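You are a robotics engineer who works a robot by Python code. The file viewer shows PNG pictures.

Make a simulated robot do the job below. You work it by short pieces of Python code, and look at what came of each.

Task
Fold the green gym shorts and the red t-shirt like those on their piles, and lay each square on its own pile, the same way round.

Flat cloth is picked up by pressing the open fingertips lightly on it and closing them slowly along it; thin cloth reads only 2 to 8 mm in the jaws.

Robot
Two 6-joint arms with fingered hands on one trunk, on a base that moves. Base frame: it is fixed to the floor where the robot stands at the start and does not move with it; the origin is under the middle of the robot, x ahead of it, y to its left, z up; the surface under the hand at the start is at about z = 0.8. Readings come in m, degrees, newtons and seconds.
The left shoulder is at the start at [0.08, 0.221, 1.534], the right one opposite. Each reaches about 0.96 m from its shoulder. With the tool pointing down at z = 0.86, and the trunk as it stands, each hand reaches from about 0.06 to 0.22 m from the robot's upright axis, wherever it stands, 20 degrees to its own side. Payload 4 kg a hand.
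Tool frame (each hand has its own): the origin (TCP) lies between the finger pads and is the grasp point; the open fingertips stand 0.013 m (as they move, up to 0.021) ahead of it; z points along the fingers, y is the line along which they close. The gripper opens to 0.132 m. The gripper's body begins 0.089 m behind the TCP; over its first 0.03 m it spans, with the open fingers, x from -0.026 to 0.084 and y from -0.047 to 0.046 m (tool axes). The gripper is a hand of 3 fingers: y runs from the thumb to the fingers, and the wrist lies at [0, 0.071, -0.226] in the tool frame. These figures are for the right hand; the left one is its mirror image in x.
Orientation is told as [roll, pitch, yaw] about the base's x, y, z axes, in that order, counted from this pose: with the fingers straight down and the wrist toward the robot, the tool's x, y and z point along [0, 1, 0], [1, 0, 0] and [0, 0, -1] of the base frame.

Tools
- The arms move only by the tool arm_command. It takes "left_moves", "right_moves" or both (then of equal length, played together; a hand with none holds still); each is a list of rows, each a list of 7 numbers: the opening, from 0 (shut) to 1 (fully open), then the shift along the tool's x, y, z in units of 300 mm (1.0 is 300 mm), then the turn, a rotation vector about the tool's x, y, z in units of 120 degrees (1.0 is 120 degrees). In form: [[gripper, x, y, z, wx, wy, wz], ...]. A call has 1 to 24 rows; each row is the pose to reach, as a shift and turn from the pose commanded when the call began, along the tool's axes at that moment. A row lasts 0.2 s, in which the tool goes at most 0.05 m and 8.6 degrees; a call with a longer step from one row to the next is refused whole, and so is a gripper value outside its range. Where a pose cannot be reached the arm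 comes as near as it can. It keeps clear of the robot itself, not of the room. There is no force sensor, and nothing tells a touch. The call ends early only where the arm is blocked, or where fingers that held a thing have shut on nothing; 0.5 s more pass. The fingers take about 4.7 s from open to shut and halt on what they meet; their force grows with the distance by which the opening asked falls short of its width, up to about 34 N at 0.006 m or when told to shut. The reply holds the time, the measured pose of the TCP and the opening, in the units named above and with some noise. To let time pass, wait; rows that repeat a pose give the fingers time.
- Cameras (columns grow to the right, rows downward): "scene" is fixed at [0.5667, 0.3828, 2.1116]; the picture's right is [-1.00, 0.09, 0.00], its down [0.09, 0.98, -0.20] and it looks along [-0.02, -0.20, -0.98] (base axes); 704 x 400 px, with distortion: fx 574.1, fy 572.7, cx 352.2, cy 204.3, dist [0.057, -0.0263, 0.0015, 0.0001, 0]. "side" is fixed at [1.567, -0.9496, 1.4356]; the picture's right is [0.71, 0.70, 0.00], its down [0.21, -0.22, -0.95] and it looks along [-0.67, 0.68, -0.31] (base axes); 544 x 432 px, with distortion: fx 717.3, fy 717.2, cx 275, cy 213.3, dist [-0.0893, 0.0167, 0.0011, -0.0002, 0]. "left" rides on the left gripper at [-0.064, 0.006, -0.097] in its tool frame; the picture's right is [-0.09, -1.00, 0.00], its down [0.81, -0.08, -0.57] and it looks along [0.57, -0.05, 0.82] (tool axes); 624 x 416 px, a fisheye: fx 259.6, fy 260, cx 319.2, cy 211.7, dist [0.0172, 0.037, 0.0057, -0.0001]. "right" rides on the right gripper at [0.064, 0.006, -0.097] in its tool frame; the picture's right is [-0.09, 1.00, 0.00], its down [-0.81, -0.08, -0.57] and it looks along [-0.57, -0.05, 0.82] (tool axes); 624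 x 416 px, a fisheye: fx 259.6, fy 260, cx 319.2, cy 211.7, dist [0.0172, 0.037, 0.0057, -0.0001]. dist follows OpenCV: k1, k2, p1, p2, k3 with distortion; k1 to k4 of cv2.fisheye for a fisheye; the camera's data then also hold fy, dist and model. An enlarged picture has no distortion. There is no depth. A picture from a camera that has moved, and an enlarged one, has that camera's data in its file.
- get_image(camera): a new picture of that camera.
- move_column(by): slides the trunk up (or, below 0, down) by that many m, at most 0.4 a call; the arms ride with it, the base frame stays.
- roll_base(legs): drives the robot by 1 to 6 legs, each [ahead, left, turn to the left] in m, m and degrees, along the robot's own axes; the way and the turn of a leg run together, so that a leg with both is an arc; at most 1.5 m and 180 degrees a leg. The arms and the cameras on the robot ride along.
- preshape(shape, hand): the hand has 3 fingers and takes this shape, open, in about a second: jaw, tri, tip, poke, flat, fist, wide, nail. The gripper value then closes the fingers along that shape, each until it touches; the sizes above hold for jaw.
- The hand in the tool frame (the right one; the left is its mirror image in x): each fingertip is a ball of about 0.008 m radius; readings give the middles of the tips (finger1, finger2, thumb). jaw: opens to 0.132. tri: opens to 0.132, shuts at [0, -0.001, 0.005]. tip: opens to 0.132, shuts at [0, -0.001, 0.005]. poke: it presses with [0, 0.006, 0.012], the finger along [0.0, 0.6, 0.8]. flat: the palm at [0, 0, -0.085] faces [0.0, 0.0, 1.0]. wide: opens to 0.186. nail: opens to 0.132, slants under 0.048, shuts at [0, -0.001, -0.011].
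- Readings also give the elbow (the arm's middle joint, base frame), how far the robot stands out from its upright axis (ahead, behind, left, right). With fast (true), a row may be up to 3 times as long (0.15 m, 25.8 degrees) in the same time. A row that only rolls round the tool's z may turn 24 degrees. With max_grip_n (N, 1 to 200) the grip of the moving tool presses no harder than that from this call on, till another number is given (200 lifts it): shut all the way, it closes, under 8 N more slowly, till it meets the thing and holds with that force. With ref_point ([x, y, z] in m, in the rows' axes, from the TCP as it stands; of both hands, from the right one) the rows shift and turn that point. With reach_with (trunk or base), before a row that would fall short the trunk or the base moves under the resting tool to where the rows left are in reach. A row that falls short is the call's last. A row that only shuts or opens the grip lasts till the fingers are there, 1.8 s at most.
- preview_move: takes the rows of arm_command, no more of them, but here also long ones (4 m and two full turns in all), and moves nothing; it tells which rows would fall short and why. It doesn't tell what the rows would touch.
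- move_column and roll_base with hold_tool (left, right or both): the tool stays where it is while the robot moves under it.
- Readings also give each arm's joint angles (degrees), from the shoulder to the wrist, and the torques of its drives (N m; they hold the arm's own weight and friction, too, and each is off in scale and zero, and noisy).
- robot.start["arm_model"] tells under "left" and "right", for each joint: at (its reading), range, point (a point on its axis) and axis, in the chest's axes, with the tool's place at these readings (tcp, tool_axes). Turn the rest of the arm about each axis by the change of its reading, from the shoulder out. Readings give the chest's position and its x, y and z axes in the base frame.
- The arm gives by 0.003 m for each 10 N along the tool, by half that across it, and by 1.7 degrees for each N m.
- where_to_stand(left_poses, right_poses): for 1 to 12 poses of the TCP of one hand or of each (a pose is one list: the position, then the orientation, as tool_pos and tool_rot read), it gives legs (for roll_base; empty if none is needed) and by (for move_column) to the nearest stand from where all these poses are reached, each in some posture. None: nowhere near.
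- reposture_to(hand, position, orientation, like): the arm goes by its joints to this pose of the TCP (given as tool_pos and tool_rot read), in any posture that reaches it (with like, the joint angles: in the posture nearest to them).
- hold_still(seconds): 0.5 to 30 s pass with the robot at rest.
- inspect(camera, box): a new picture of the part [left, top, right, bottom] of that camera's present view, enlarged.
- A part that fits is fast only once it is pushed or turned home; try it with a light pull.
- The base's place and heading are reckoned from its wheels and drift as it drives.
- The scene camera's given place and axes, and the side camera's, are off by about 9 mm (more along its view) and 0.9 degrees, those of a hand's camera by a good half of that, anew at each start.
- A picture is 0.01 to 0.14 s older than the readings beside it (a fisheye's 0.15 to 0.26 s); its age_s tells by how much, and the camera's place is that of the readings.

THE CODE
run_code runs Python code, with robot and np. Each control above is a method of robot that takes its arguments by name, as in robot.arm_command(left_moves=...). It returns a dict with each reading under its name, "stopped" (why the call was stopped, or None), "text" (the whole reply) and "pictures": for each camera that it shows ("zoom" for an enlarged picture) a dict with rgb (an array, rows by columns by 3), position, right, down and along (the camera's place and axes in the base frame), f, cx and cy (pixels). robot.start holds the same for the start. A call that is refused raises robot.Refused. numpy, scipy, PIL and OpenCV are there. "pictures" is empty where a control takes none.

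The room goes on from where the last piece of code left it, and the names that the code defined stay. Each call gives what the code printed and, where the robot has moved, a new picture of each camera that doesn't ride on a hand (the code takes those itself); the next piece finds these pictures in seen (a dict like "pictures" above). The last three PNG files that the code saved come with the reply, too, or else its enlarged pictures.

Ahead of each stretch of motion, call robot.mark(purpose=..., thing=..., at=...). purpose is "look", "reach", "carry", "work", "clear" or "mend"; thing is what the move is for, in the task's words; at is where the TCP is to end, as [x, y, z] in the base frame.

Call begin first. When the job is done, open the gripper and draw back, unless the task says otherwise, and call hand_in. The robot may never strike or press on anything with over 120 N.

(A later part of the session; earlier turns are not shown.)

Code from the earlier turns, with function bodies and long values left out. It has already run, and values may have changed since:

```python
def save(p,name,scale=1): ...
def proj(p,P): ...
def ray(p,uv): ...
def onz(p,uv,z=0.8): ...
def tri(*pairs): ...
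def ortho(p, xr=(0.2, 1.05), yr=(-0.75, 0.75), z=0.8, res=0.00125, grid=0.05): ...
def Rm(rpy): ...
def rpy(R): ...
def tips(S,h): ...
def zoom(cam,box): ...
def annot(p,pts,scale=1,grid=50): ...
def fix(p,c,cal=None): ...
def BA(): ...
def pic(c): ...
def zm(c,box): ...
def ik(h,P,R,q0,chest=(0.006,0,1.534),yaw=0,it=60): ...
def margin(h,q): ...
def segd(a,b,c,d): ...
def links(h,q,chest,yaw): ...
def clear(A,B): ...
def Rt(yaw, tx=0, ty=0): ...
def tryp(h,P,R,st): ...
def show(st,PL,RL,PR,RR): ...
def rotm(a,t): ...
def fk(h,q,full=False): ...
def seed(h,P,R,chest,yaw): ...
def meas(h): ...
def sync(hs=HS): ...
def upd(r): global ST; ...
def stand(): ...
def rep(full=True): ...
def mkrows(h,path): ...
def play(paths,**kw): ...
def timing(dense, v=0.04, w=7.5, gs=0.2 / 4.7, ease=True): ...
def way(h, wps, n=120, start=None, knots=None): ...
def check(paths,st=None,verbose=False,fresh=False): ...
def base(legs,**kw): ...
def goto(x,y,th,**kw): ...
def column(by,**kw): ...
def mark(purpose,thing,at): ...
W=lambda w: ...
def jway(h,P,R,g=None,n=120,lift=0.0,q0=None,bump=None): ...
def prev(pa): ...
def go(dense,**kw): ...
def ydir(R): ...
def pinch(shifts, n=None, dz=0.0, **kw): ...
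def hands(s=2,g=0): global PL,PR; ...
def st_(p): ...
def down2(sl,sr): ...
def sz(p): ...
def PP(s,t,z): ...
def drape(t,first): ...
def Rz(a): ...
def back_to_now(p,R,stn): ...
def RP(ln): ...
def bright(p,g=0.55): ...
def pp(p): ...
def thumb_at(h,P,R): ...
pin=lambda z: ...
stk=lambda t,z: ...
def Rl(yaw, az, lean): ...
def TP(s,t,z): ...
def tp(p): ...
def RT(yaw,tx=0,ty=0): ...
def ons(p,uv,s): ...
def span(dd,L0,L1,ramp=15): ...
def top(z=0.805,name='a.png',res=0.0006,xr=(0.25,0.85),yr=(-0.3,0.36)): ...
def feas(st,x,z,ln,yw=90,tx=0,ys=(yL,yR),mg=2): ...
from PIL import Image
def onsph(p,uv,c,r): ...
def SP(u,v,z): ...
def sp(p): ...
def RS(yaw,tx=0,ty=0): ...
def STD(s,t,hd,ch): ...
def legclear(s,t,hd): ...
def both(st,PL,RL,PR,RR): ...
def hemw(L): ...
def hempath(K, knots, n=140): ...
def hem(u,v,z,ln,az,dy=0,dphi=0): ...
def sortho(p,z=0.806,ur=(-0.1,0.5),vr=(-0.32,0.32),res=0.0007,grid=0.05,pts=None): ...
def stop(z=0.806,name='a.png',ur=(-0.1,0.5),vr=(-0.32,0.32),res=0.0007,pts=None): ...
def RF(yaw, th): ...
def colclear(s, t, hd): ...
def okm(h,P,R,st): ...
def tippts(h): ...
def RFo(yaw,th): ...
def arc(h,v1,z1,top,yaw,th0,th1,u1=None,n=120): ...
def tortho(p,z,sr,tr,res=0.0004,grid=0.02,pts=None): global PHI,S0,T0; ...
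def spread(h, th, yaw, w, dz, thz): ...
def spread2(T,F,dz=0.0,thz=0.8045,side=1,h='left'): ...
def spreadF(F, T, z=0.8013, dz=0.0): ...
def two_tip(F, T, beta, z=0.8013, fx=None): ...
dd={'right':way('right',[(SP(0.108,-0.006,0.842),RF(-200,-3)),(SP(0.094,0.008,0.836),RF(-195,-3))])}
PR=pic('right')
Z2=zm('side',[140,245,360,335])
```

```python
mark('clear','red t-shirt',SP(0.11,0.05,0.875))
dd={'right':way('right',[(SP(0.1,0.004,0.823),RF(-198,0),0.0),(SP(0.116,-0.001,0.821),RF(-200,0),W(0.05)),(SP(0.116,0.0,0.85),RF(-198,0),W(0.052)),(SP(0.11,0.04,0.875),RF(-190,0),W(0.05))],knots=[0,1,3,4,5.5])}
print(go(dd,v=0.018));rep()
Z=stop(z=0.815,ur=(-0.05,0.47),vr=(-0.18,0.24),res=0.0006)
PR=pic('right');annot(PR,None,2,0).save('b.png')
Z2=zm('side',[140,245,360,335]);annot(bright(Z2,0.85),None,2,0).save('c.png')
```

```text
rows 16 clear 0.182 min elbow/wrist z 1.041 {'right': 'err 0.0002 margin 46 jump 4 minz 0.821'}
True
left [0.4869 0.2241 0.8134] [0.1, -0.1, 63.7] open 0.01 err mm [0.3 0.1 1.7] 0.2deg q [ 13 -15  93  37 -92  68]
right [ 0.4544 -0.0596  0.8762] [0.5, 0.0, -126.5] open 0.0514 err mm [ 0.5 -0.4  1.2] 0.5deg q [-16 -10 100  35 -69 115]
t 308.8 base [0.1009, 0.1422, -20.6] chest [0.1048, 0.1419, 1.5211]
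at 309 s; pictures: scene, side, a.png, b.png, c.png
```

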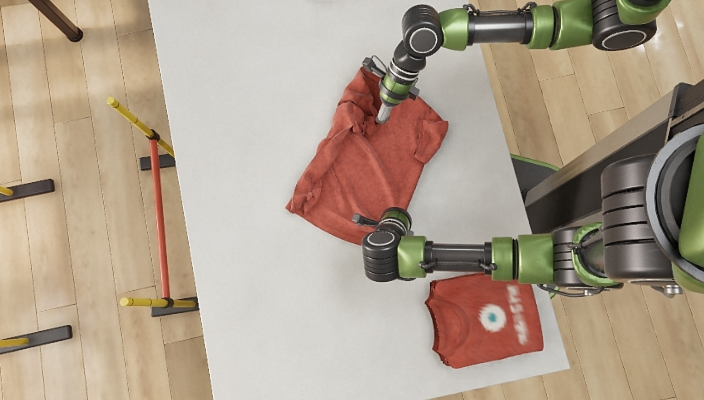

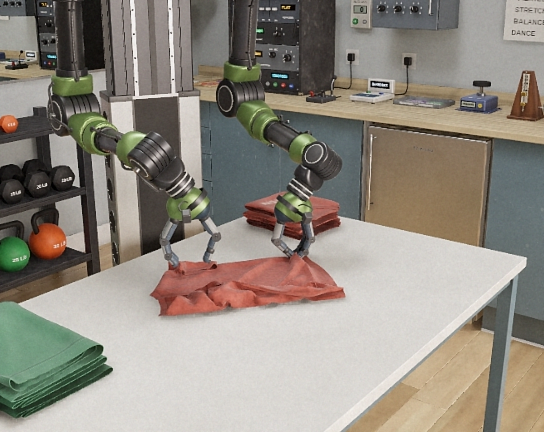

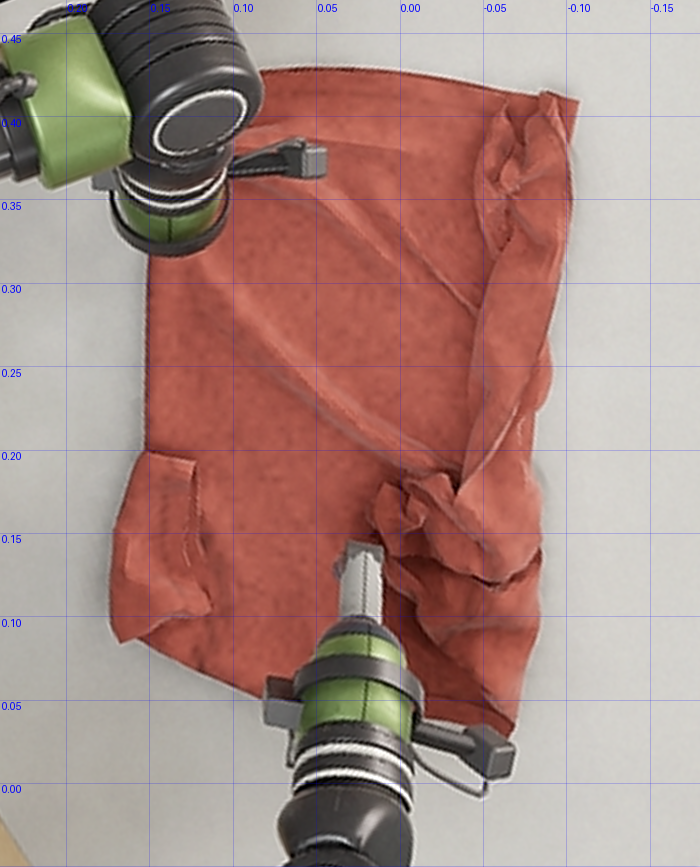

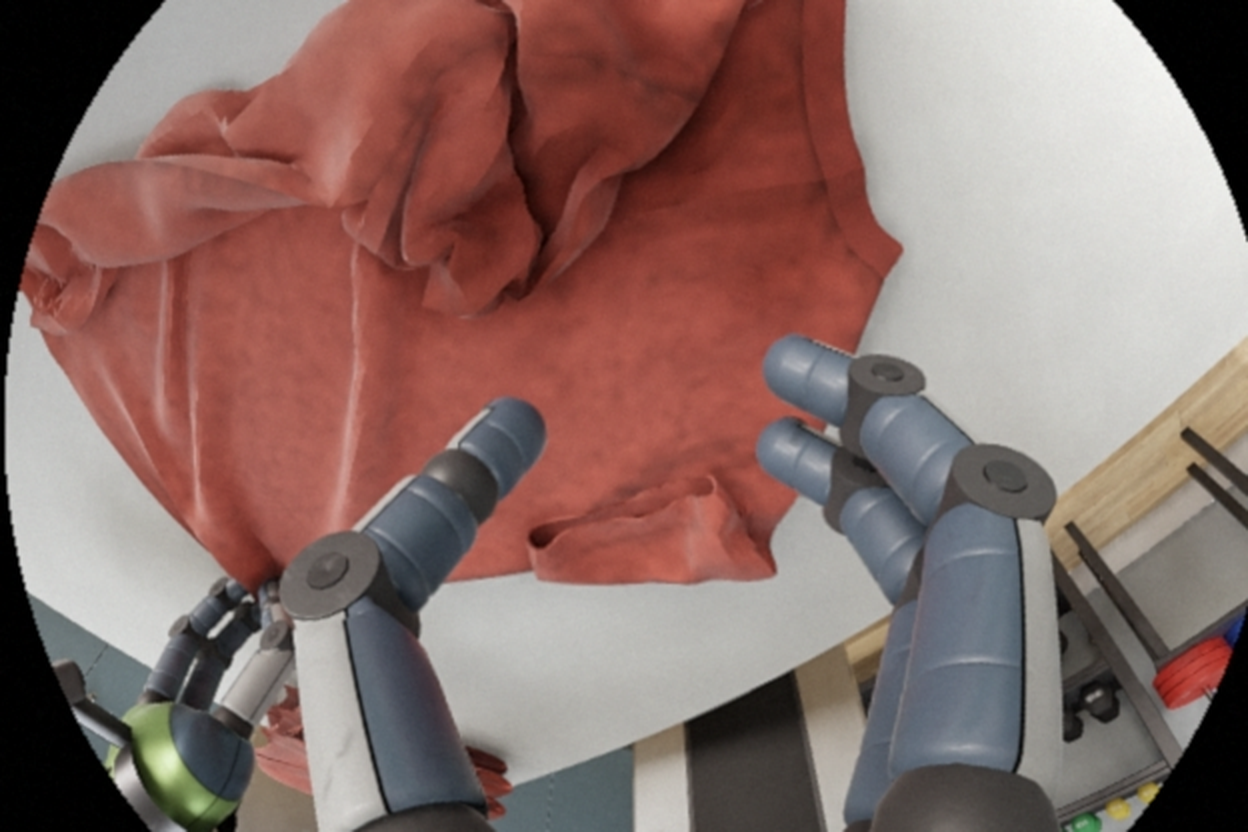

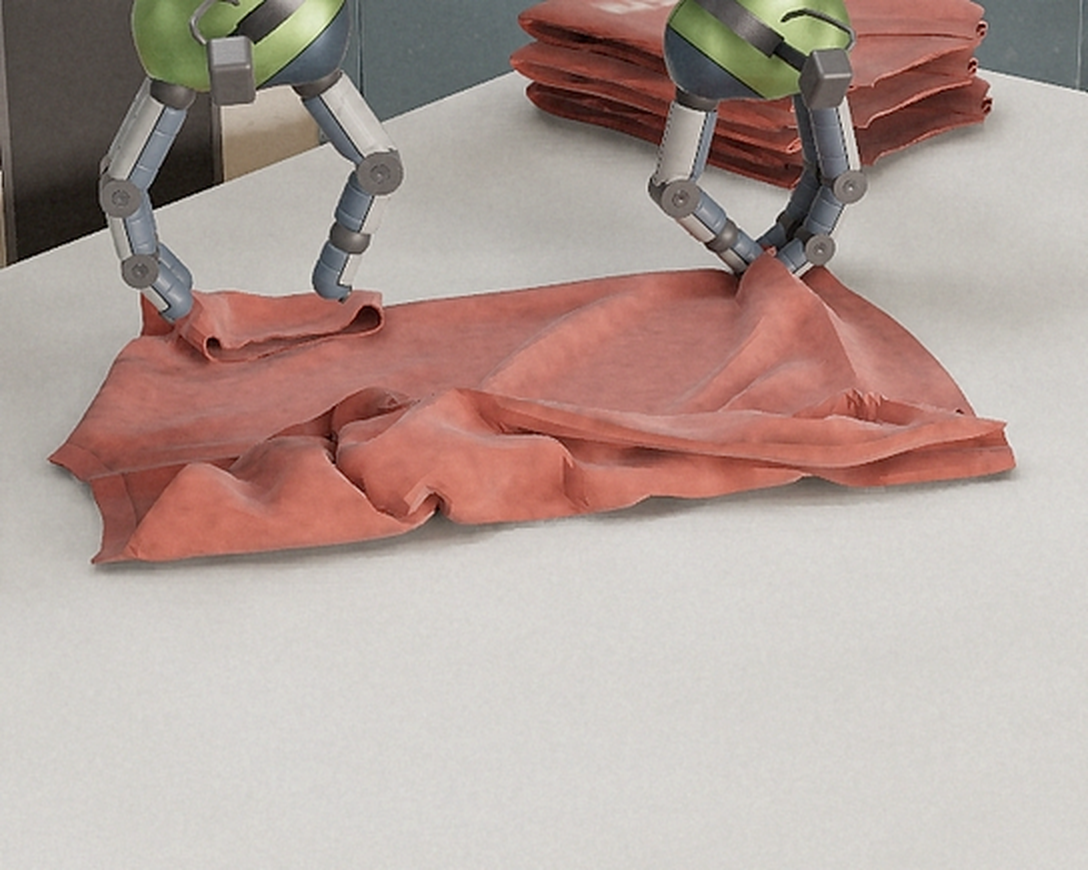

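```python
Z5=zm('right',[150,20,340,190]);annot(bright(Z5,0.75),None,2,50).save('b.png')
Z4=zm('scene',[325,80,405,150]);annot(bright(Z4,0.8),None,2,50).save('a.png')
Z2=zm('side',[170,262,260,322]);annot(bright(Z2,0.8),None,2,50).save('c.png')
```

```text
at 309 s; pictures: b.png, a.png, c.png
```

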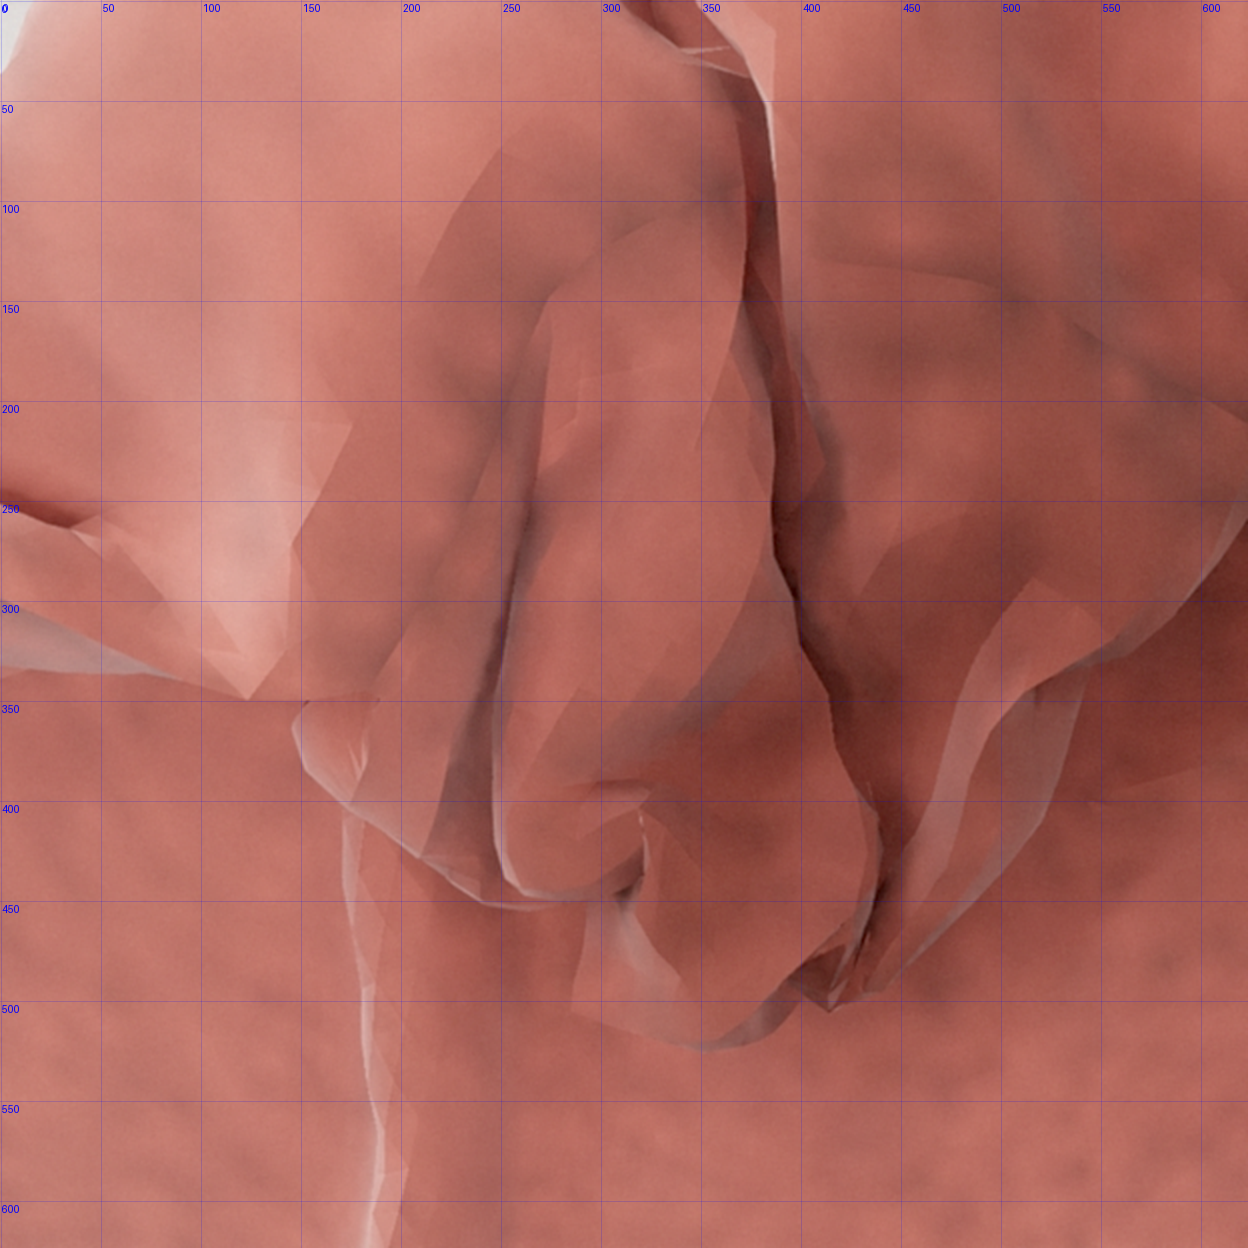

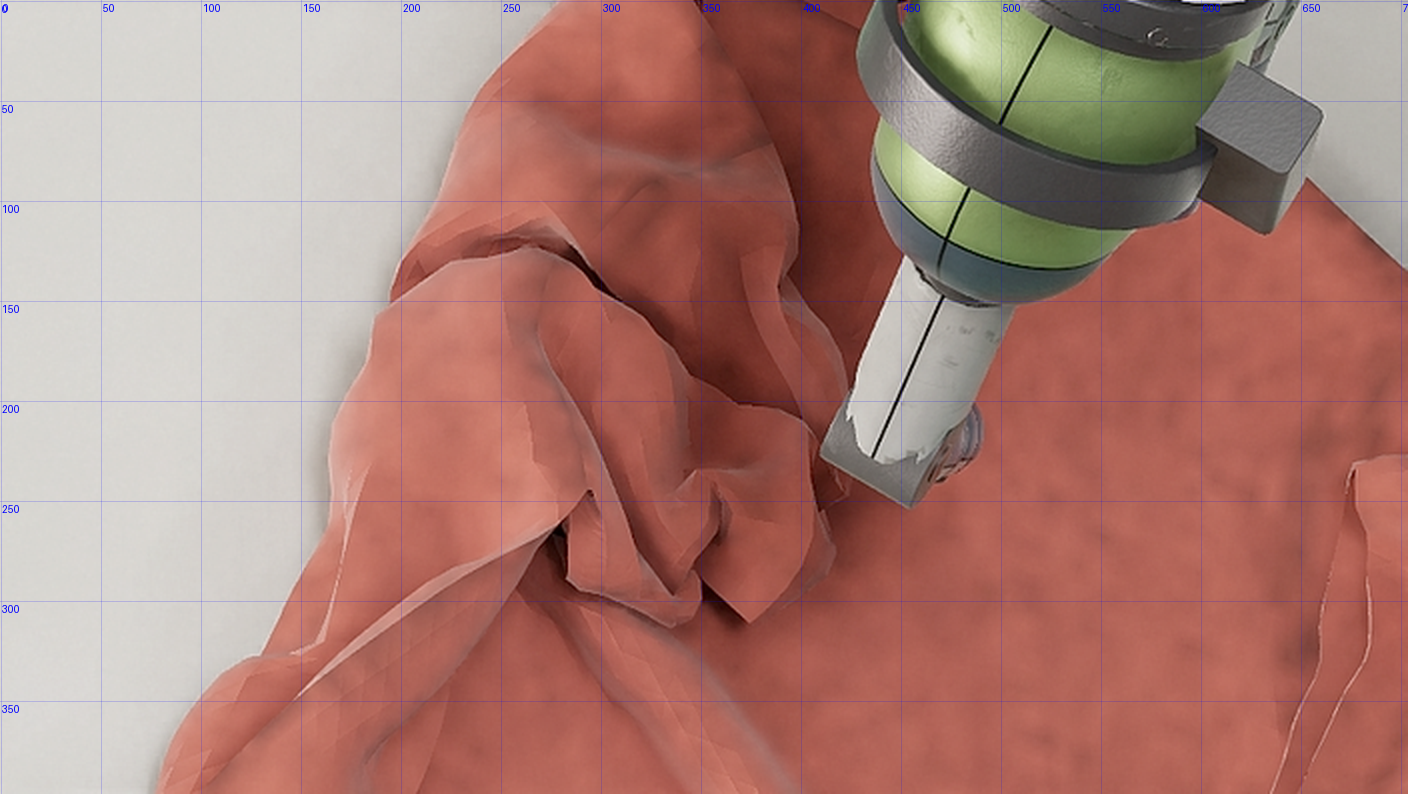

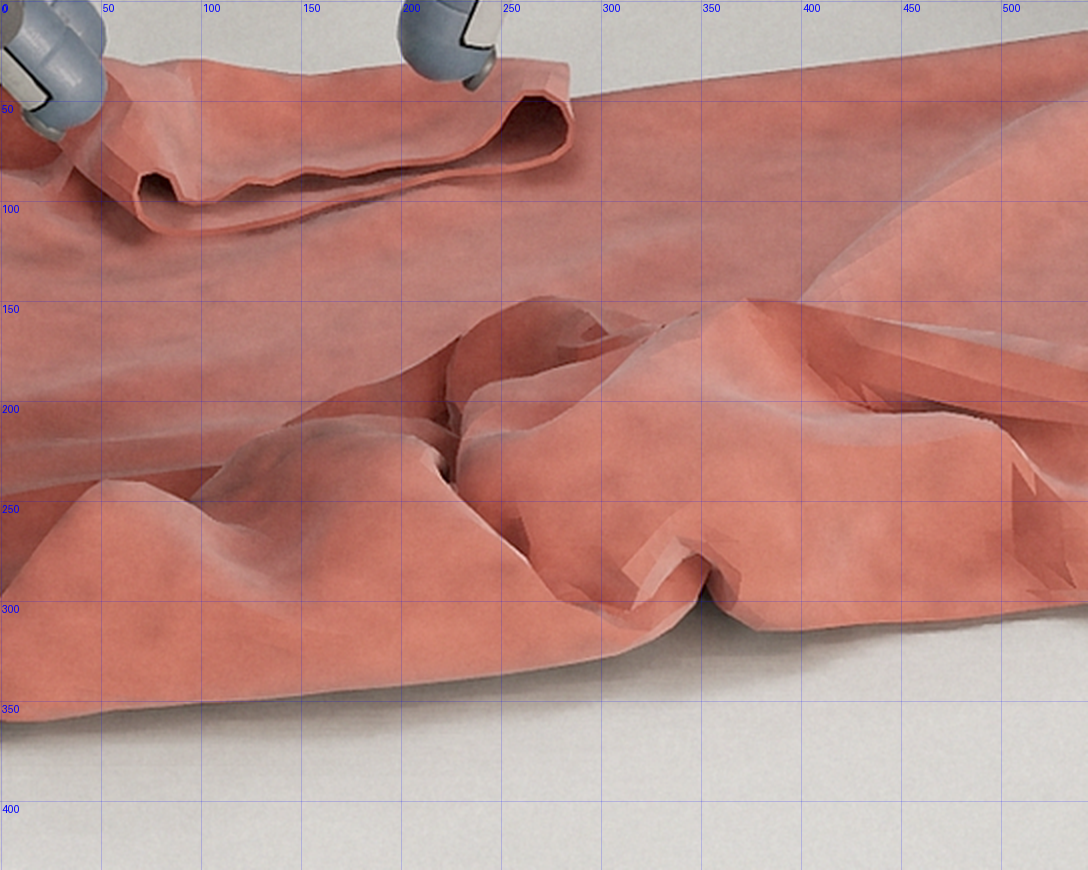

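```python
for nm,a,b in [('tip',(373,311),(285,505)),('seam',(415,275),(355,523)),('old pinch',(423,245),(415,503)),('notch',(352,238),(322,398)),('low corner',(285,289),(150,380)),('mid',(338,311),(262,452)),('armpit',(293,247),(123,348))]:
    X,e=tri((Z4,a),(Z5,b));print(nm,sp(X),e,proj(Z2,X[None]).round())
print(sp(tri((Z2,(272,148)),(Z5,(365,500)))[0]),sp(tri((Z2,(373,149)),(Z5,(123,348)))[0]))
PR=pic('right');sortho(bright(PR,0.75),0.82,ur=(0.0,0.24),vr=(-0.1,0.1),res=0.00025,grid=0.02).save('a.png')
```

```text
tip [0.181 0.01  0.816] [0.0001, 0.0001] [[336. 174.]]
seam [0.163 0.019 0.82 ] [0.0019, 0.0019] [[279. 159.]]
old pinch [0.148 0.019 0.816] [0.0006, 0.0006] [[239. 177.]]
notch [ 0.157 -0.01   0.82 ] [0.0019, 0.0019] [[285. 193.]]
low corner [ 0.189 -0.026  0.828] [0.0003, 0.0003] [[384. 178.]]
mid [ 0.184 -0.004  0.809] [0.0006, 0.0006] [[354. 206.]]
armpit [ 0.177 -0.029  0.847] [0.0031, 0.0031] [[353. 135.]]
[0.157 0.01  0.829] [ 0.182 -0.033  0.842]
at 309 s; pictures: a.png
```

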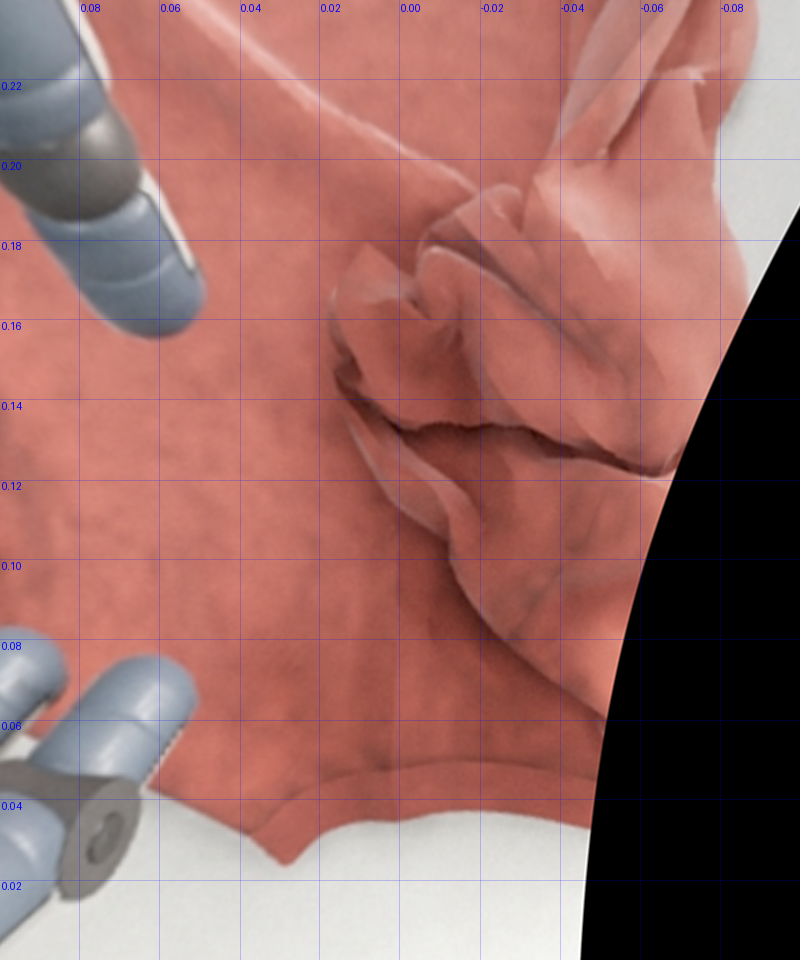

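```python
z=0.800
A=[spreadF(F,T,z=z)[0] for F,T in [((0.098,-0.054),(0.168,-0.054)),((0.08,-0.054),(0.172,-0.054)),((0.062,-0.054),(0.176,-0.054))]]
mark('mend','red t-shirt',A[-1][0])
d1=way('right',[(A[0][0]+[0,0,0.055],A[0][1],A[0][2]),A[0]],knots=[0,3,5])
d2=way('right',A[1:],start=d1[-1]);e=d2[-1]
d3=way('right',[(e[0]+[0,0,0.045],e[1],e[2]),(SP(0.12,0.03,0.875),RF(-180,0),W(0.075))],start=e,knots=[0,1,3])
pa={'right':timing({'right':d1},v=0.02)['right']+timing({'right':d2},v=0.02,ease=False)['right']+[e]+timing({'right':d3},v=0.025)['right']};check(pa)
if prev(pa): print(play(pa))
rep()
Z=stop(z=0.815,ur=(-0.05,0.47),vr=(-0.18,0.24),res=0.0006)
PR=pic('right');annot(PR,None,2,0).save('b.png')
Z2=zm('side',[140,245,360,335]);annot(bright(Z2,0.85),None,2,0).save('c.png')
```

```text
rows 27 clear 0.177 min elbow/wrist z 1.039 {'right': 'err 0.0001 margin 39 jump 5 minz 0.813'}
True
left [0.4869 0.224  0.8133] [0.1, -0.1, 63.7] open 0.01 err mm [0.3 0.  1.6] 0.2deg q [ 13 -15  93  37 -92  68]
right [ 0.4676 -0.0551  0.8761] [0.0, -0.2, -116.3] open 0.0732 err mm [ 0.3 -0.4  1.1] 0.3deg q [-16  -7  96  38 -76 107]
t 315.6 base [0.1009, 0.1422, -20.6] chest [0.1051, 0.1418, 1.5211]
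at 316 s; pictures: scene, side, a.png, b.png, c.png
```

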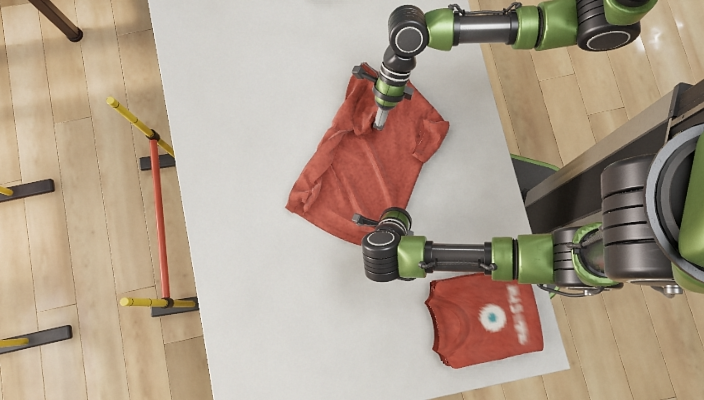

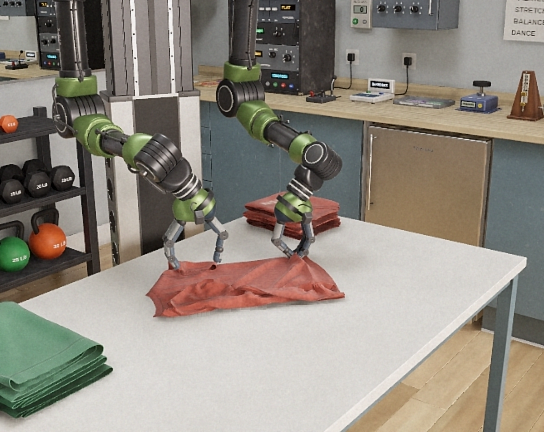

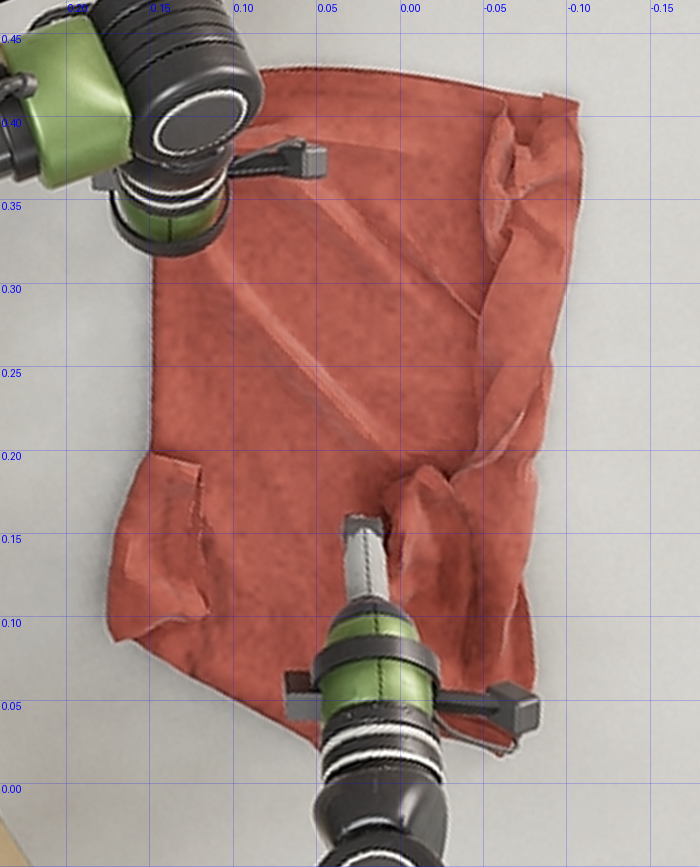

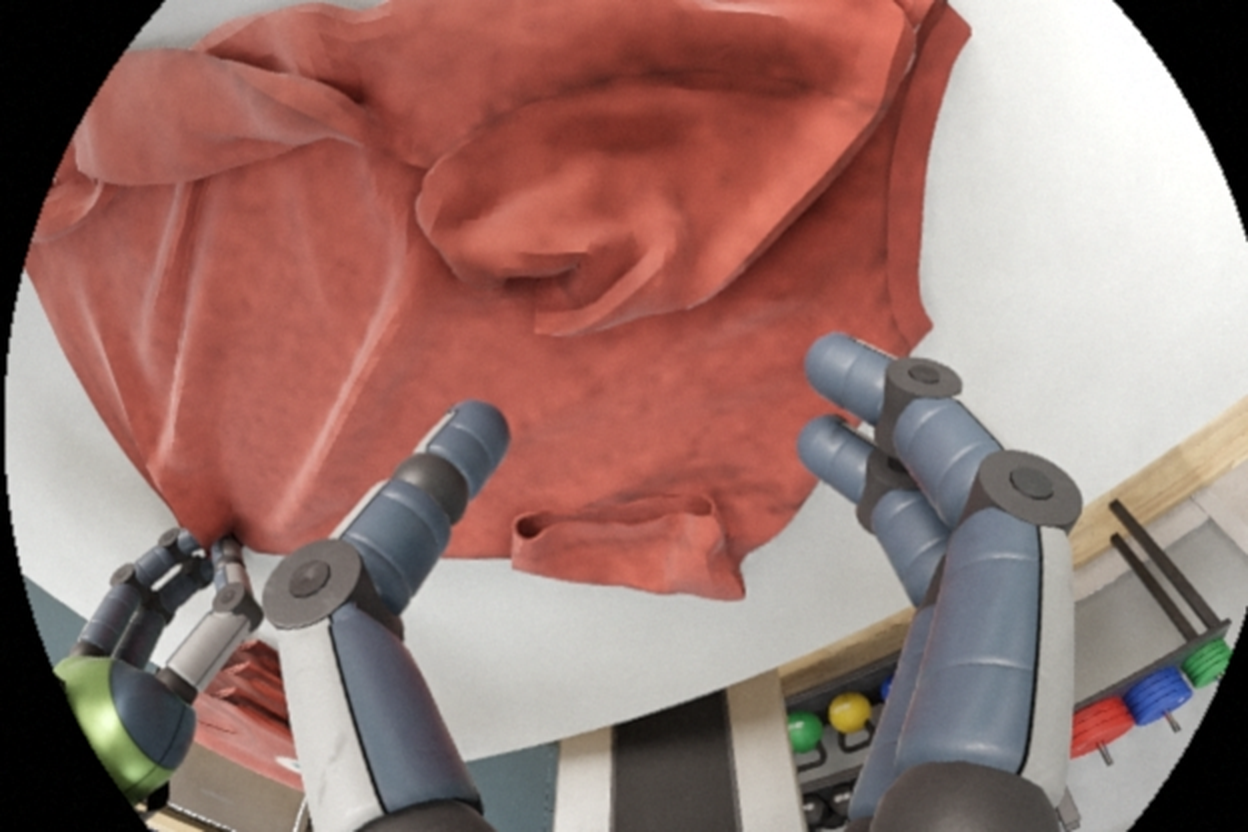

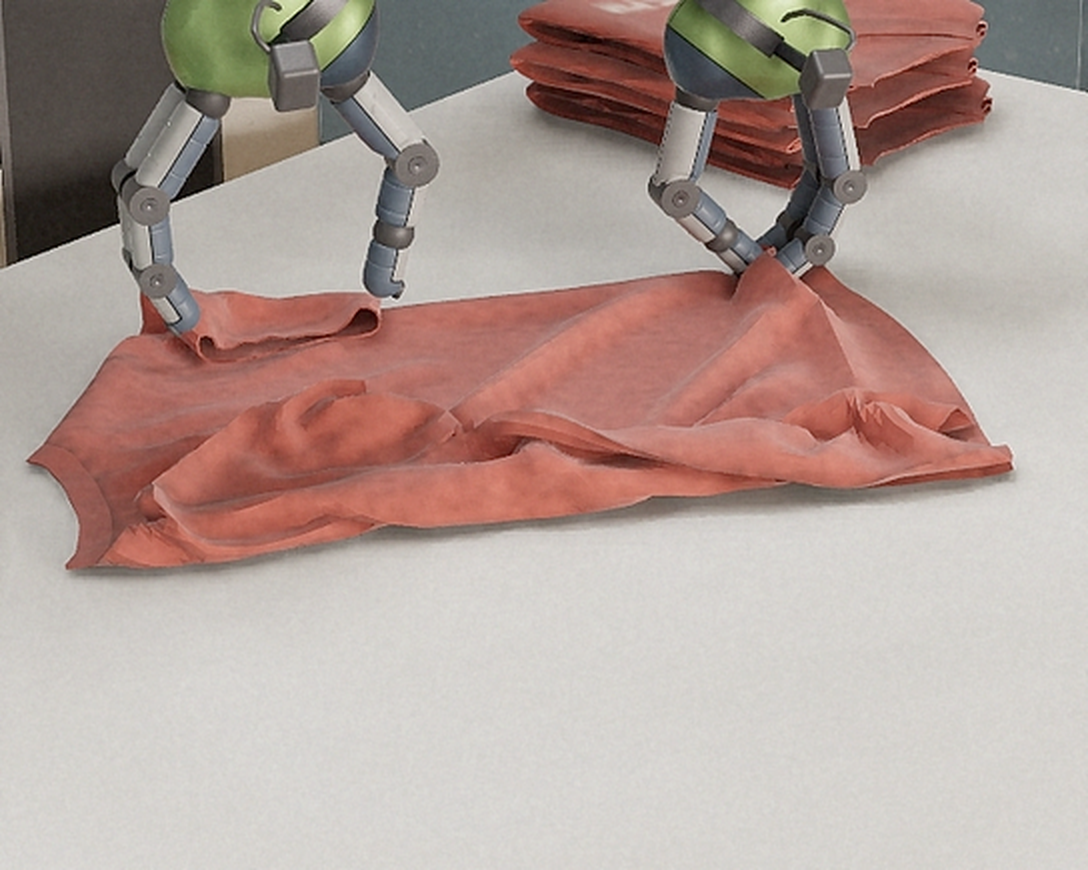

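```python
mark('reach','red t-shirt',SP(0.107,0.128,0.819))
dd={'right':way('right',[(SP(0.108,0.11,0.862),RF(-180,0),W(0.045)),(SP(0.106,0.128,0.85),RF(-180,0),W(0.034))],knots=[0,3,4])}
print(go(dd,v=0.025));rep()
PR=pic('right');Z5=zm('right',[200,100,420,280]);annot(bright(Z5,0.8),None,2,50).save('b.png')
Z2=zm('side',[135,245,235,320]);annot(bright(Z2,0.85),None,2,50).save('c.png')
sortho(bright(PR,0.8),0.818,ur=(0.02,0.22),vr=(0.04,0.22),res=0.00025,grid=0.02,pts=tippts('right')).save('a.png');print(tippts('right'))
```

```text
rows 9 clear 0.165 min elbow/wrist z 1.041 {'right': 'err 0.0002 margin 40 jump 2 minz 0.850'}
True
left [0.4868 0.224  0.8134] [0.1, -0.1, 63.7] open 0.01 err mm [0.2 0.  1.7] 0.2deg q [ 13 -15  93  37 -92  68]
right [ 0.3733 -0.0239  0.8504] [0.0, -0.2, -116.3] open 0.0328 err mm [-0.  -0.4  0.4] 0.3deg q [-22 -20 103  38 -67 107]
t 318.0 base [0.1009, 0.1422, -20.6] chest [0.1046, 0.1419, 1.5211]
[array([0.082, 0.115, 0.845]), array([0.081, 0.14 , 0.845]), array([0.13 , 0.128, 0.846])]
at 318 s; pictures: scene, side, b.png, c.png, a.png
```

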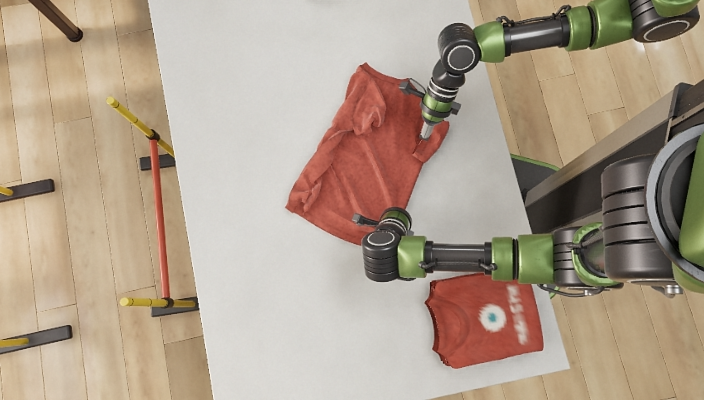

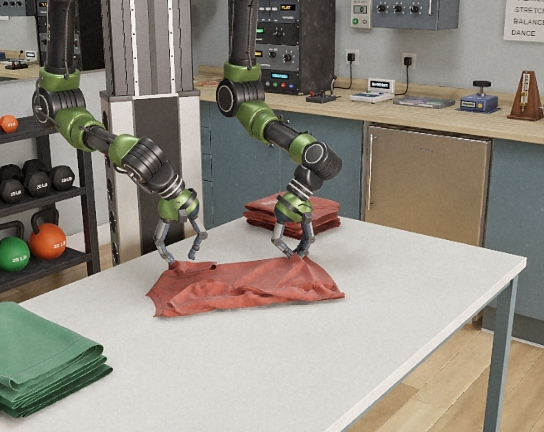

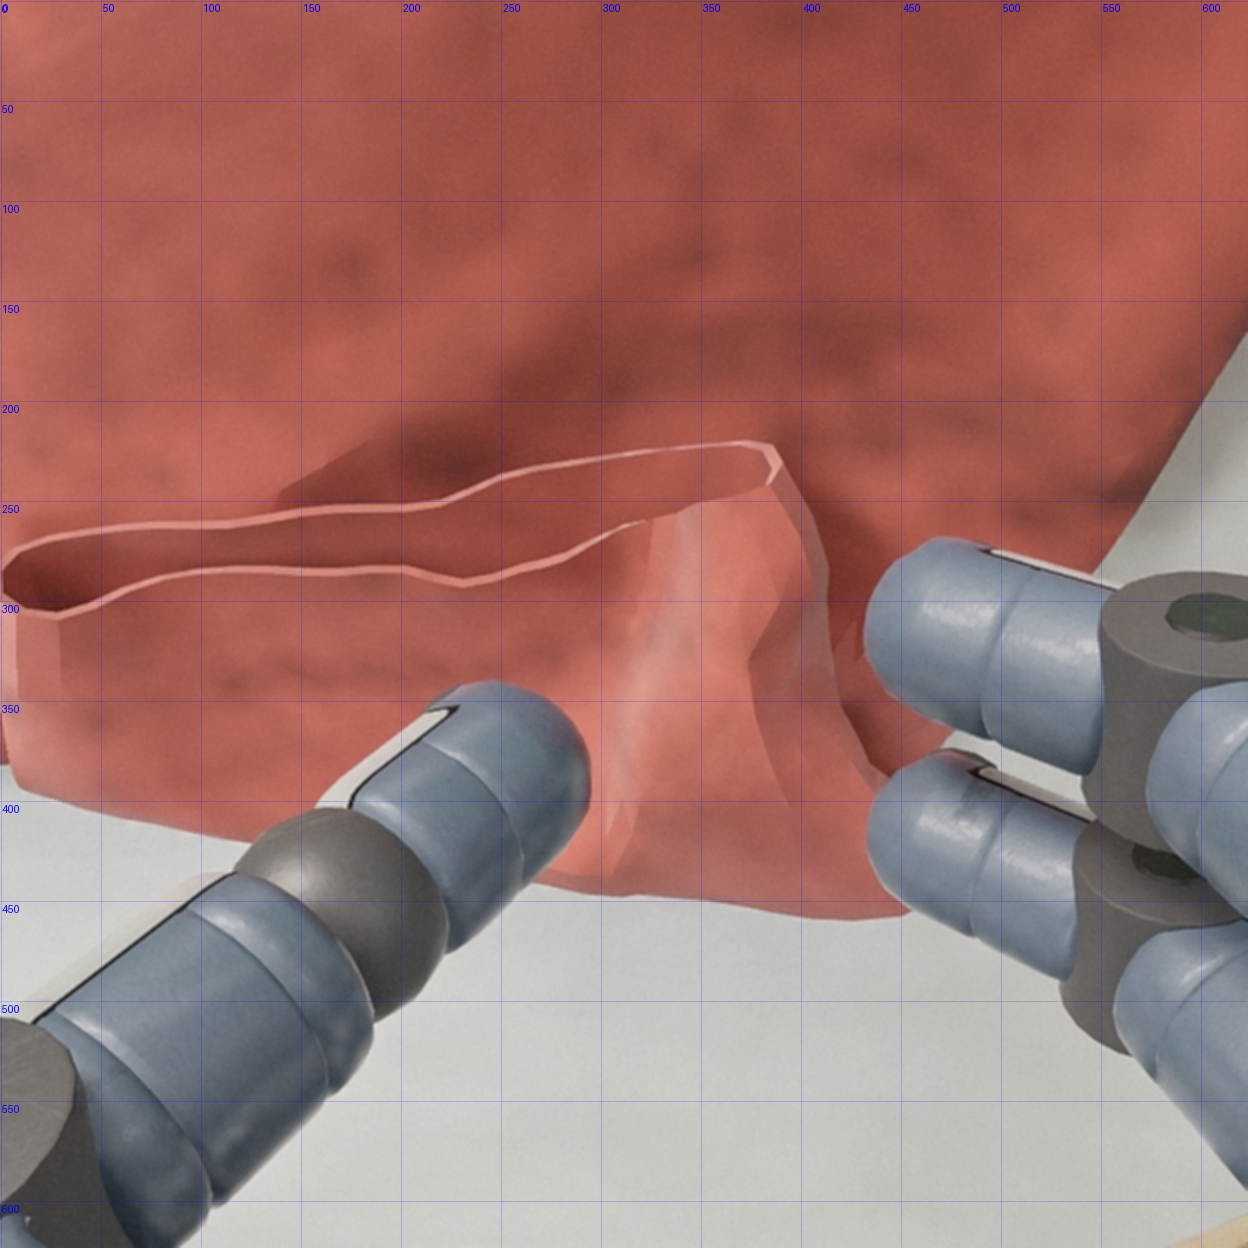

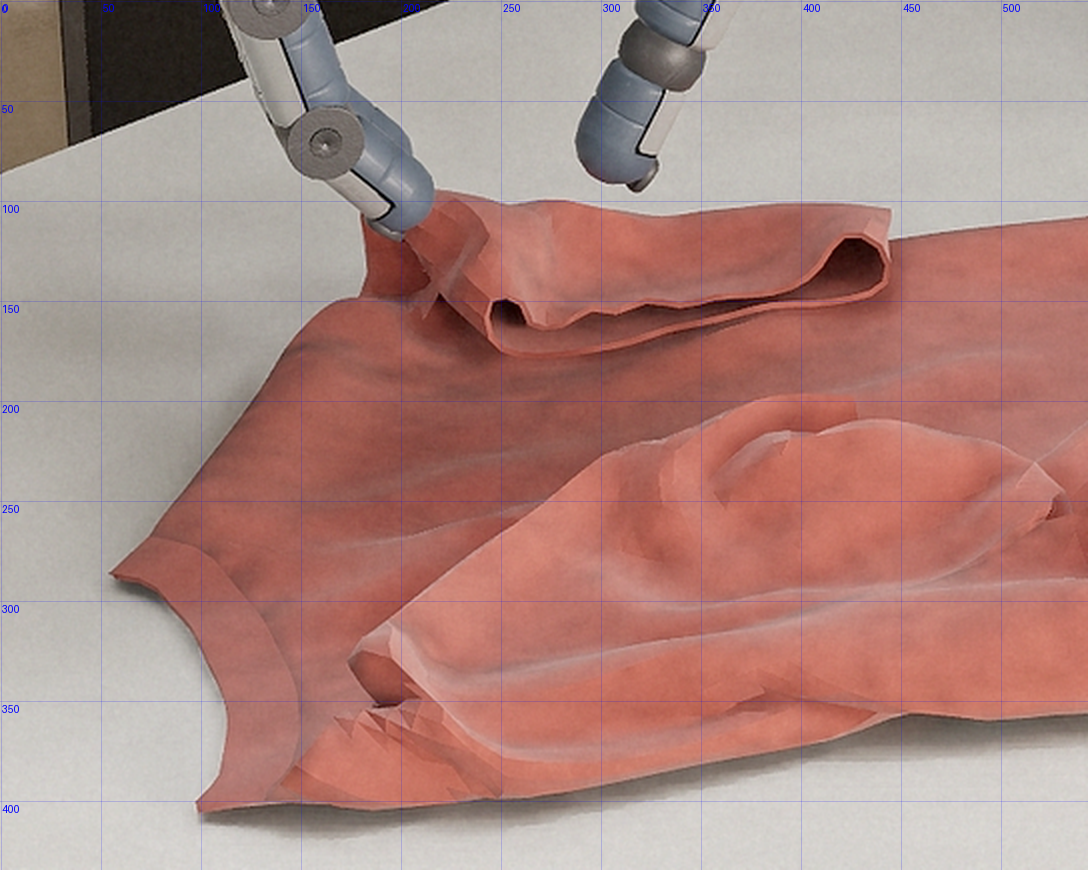

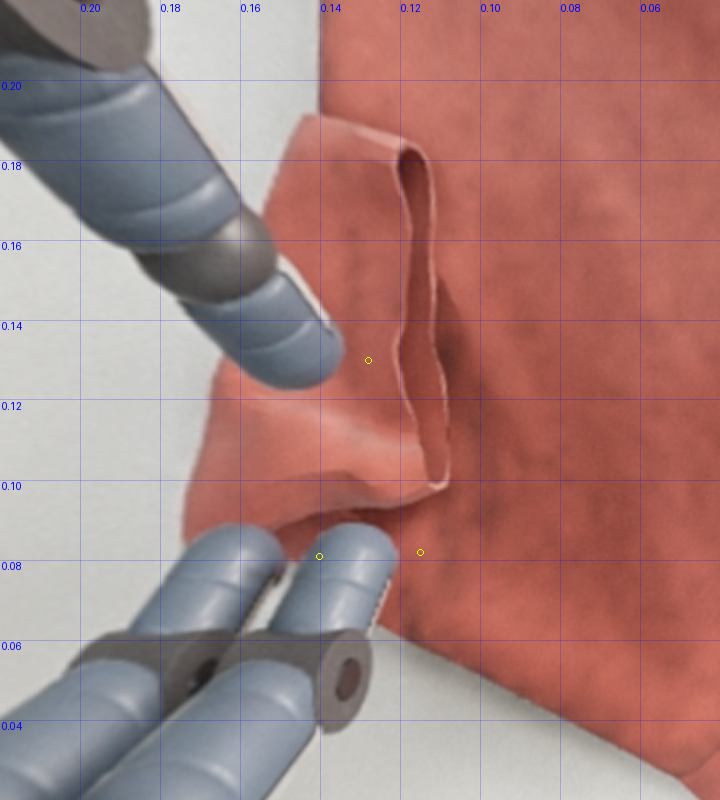

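```python
dd={'right':way('right',[(SP(0.105,0.122,0.835),),(SP(0.105,0.122,0.8198),)])}
print(go(dd,v=0.013))
print(pinch({'right':np.zeros(3)},dz=0.0));rep()
PR=pic('right');annot(PR,None,2,0).save('b.png')
Z2=zm('side',[135,245,235,320]);annot(bright(Z2,0.85),None,2,0).save('c.png')
```

```text
rows 4 clear 0.164 min elbow/wrist z 1.041 {'right': 'err 0.0002 margin 46 jump 3 minz 0.820'}
True
True
left [0.4868 0.224  0.8134] [0.1, -0.1, 63.7] open 0.01 err mm [0.2 0.  1.7] 0.2deg q [ 13 -15  93  37 -92  68]
right [ 0.3785 -0.0276  0.8203] [0.0, -0.1, -116.3] open 0.0066 err mm [ 0.3 -0.6  0.5] 0.2deg q [-21 -18  96  40 -64 104]
t 321.5 base [0.1009, 0.1422, -20.6] chest [0.1046, 0.1419, 1.5211]
at 322 s; pictures: scene, side, b.png, c.png
```

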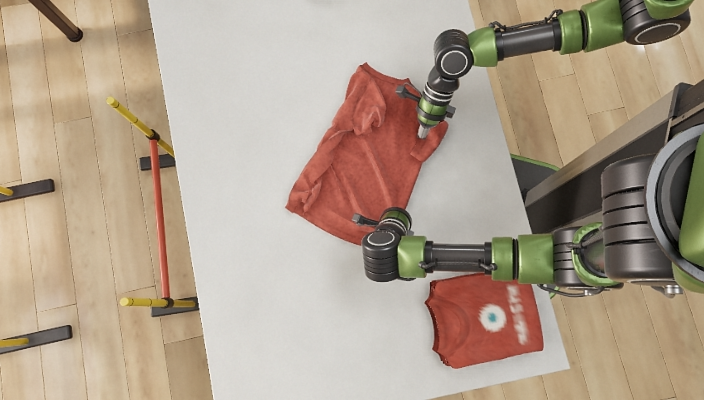

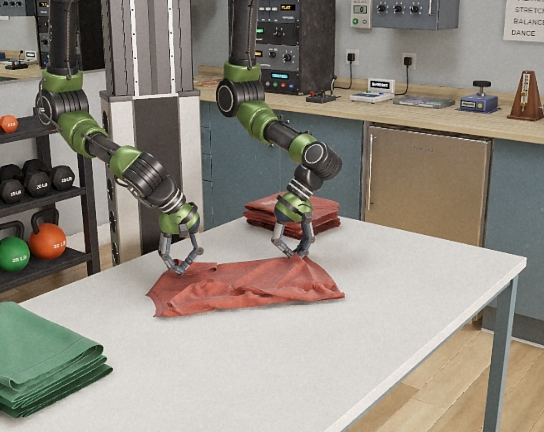

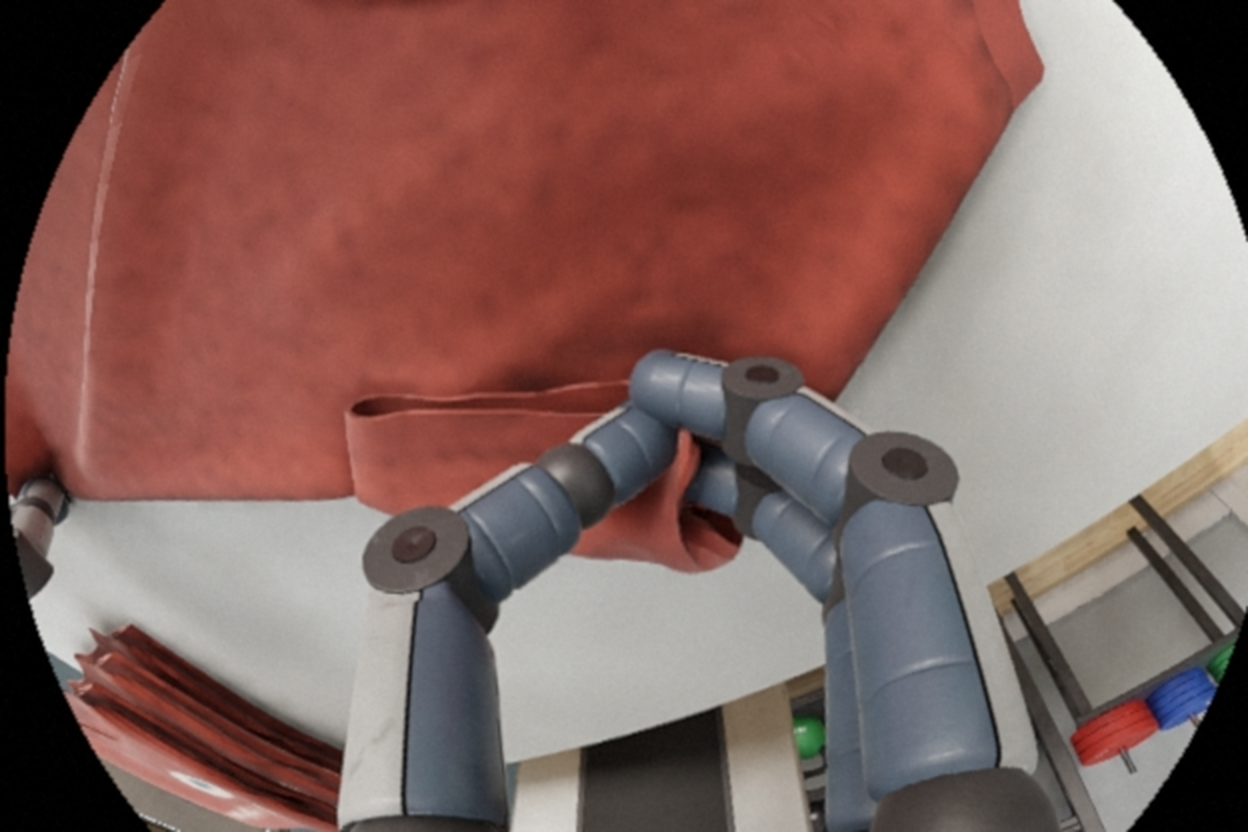

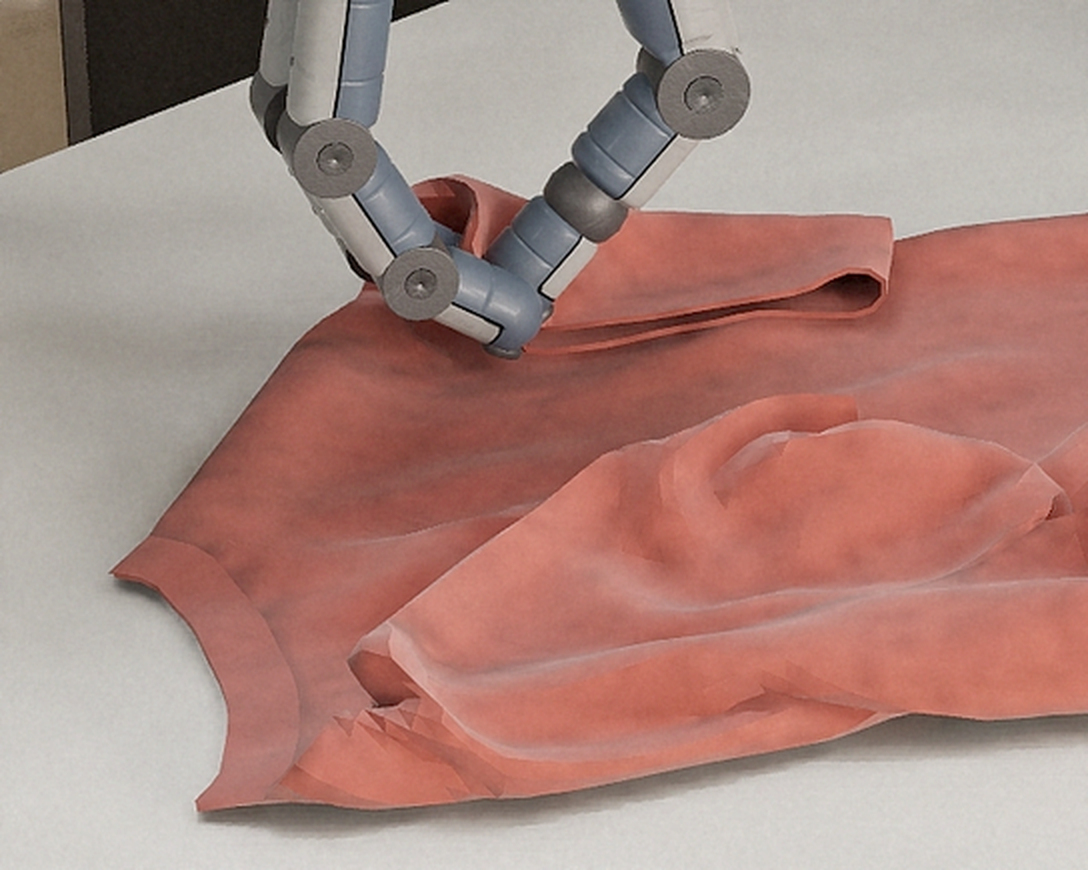

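```python
mark('work','red t-shirt',SP(0.116,-0.015,0.85))
dd={'right':way('right',[(SP(0.105,0.10,0.848),RF(-178,0)),(SP(0.107,0.055,0.866),RF(-172,0)),(SP(0.112,0.015,0.864),RF(-164,0)),(SP(0.116,-0.015,0.85),RF(-158,0))]),
    'left':way('left',[(SP(0.378,0.134,0.826),RF(1,8)),(SP(0.377,0.116,0.846),RF(4,20)),(SP(0.376,0.09,0.85),RF(7,32)),(SP(0.376,0.066,0.838),RF(10,40))])}
print([round(np.linalg.norm(a[0]-b[0]),3) for a,b in list(zip(dd['left'],dd['right']))[::17]])
print(go(dd,v=0.016,w=5));rep()
Z=stop(z=0.815,ur=(-0.05,0.47),vr=(-0.18,0.24),res=0.0006)
PL,PR=pic('left'),pic('right');Image.fromarray(np.vstack([PL['rgb'],PR['rgb']]).astype(np.uint8)).resize((936,1248)).save('b.png')
Z2=zm('side',[140,235,360,335]);annot(bright(Z2,0.85),None,2,0).save('c.png')
```

```text
[np.float64(0.274), np.float64(0.275), np.float64(0.276), np.float64(0.277), np.float64(0.277), np.float64(0.275), np.float64(0.274), np.float64(0.273)]
rows 12 clear 0.153 min elbow/wrist z 1.019 {'right': 'err 0.0001 margin 28 jump 4 minz 0.827', 'left': 'err 0.0000 margin 8 jump 8 minz 0.814'}
True
left [0.5493 0.1906 0.8385] [39.8, -6.6, 70.9] open 0.0098 err mm [0.  0.1 0.5] 0.4deg q [   4   19   51   34 -104  102]
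right [ 0.5061 -0.0786  0.8511] [0.1, 0.0, -94.5] open 0.006 err mm [ 0.3 -0.3  1.1] 0.1deg q [-13   4  80  40 -88  84]
t 324.4 base [0.1009, 0.1422, -20.6] chest [0.1075, 0.1411, 1.5211]
at 324 s; pictures: scene, side, a.png, b.png, c.png
```

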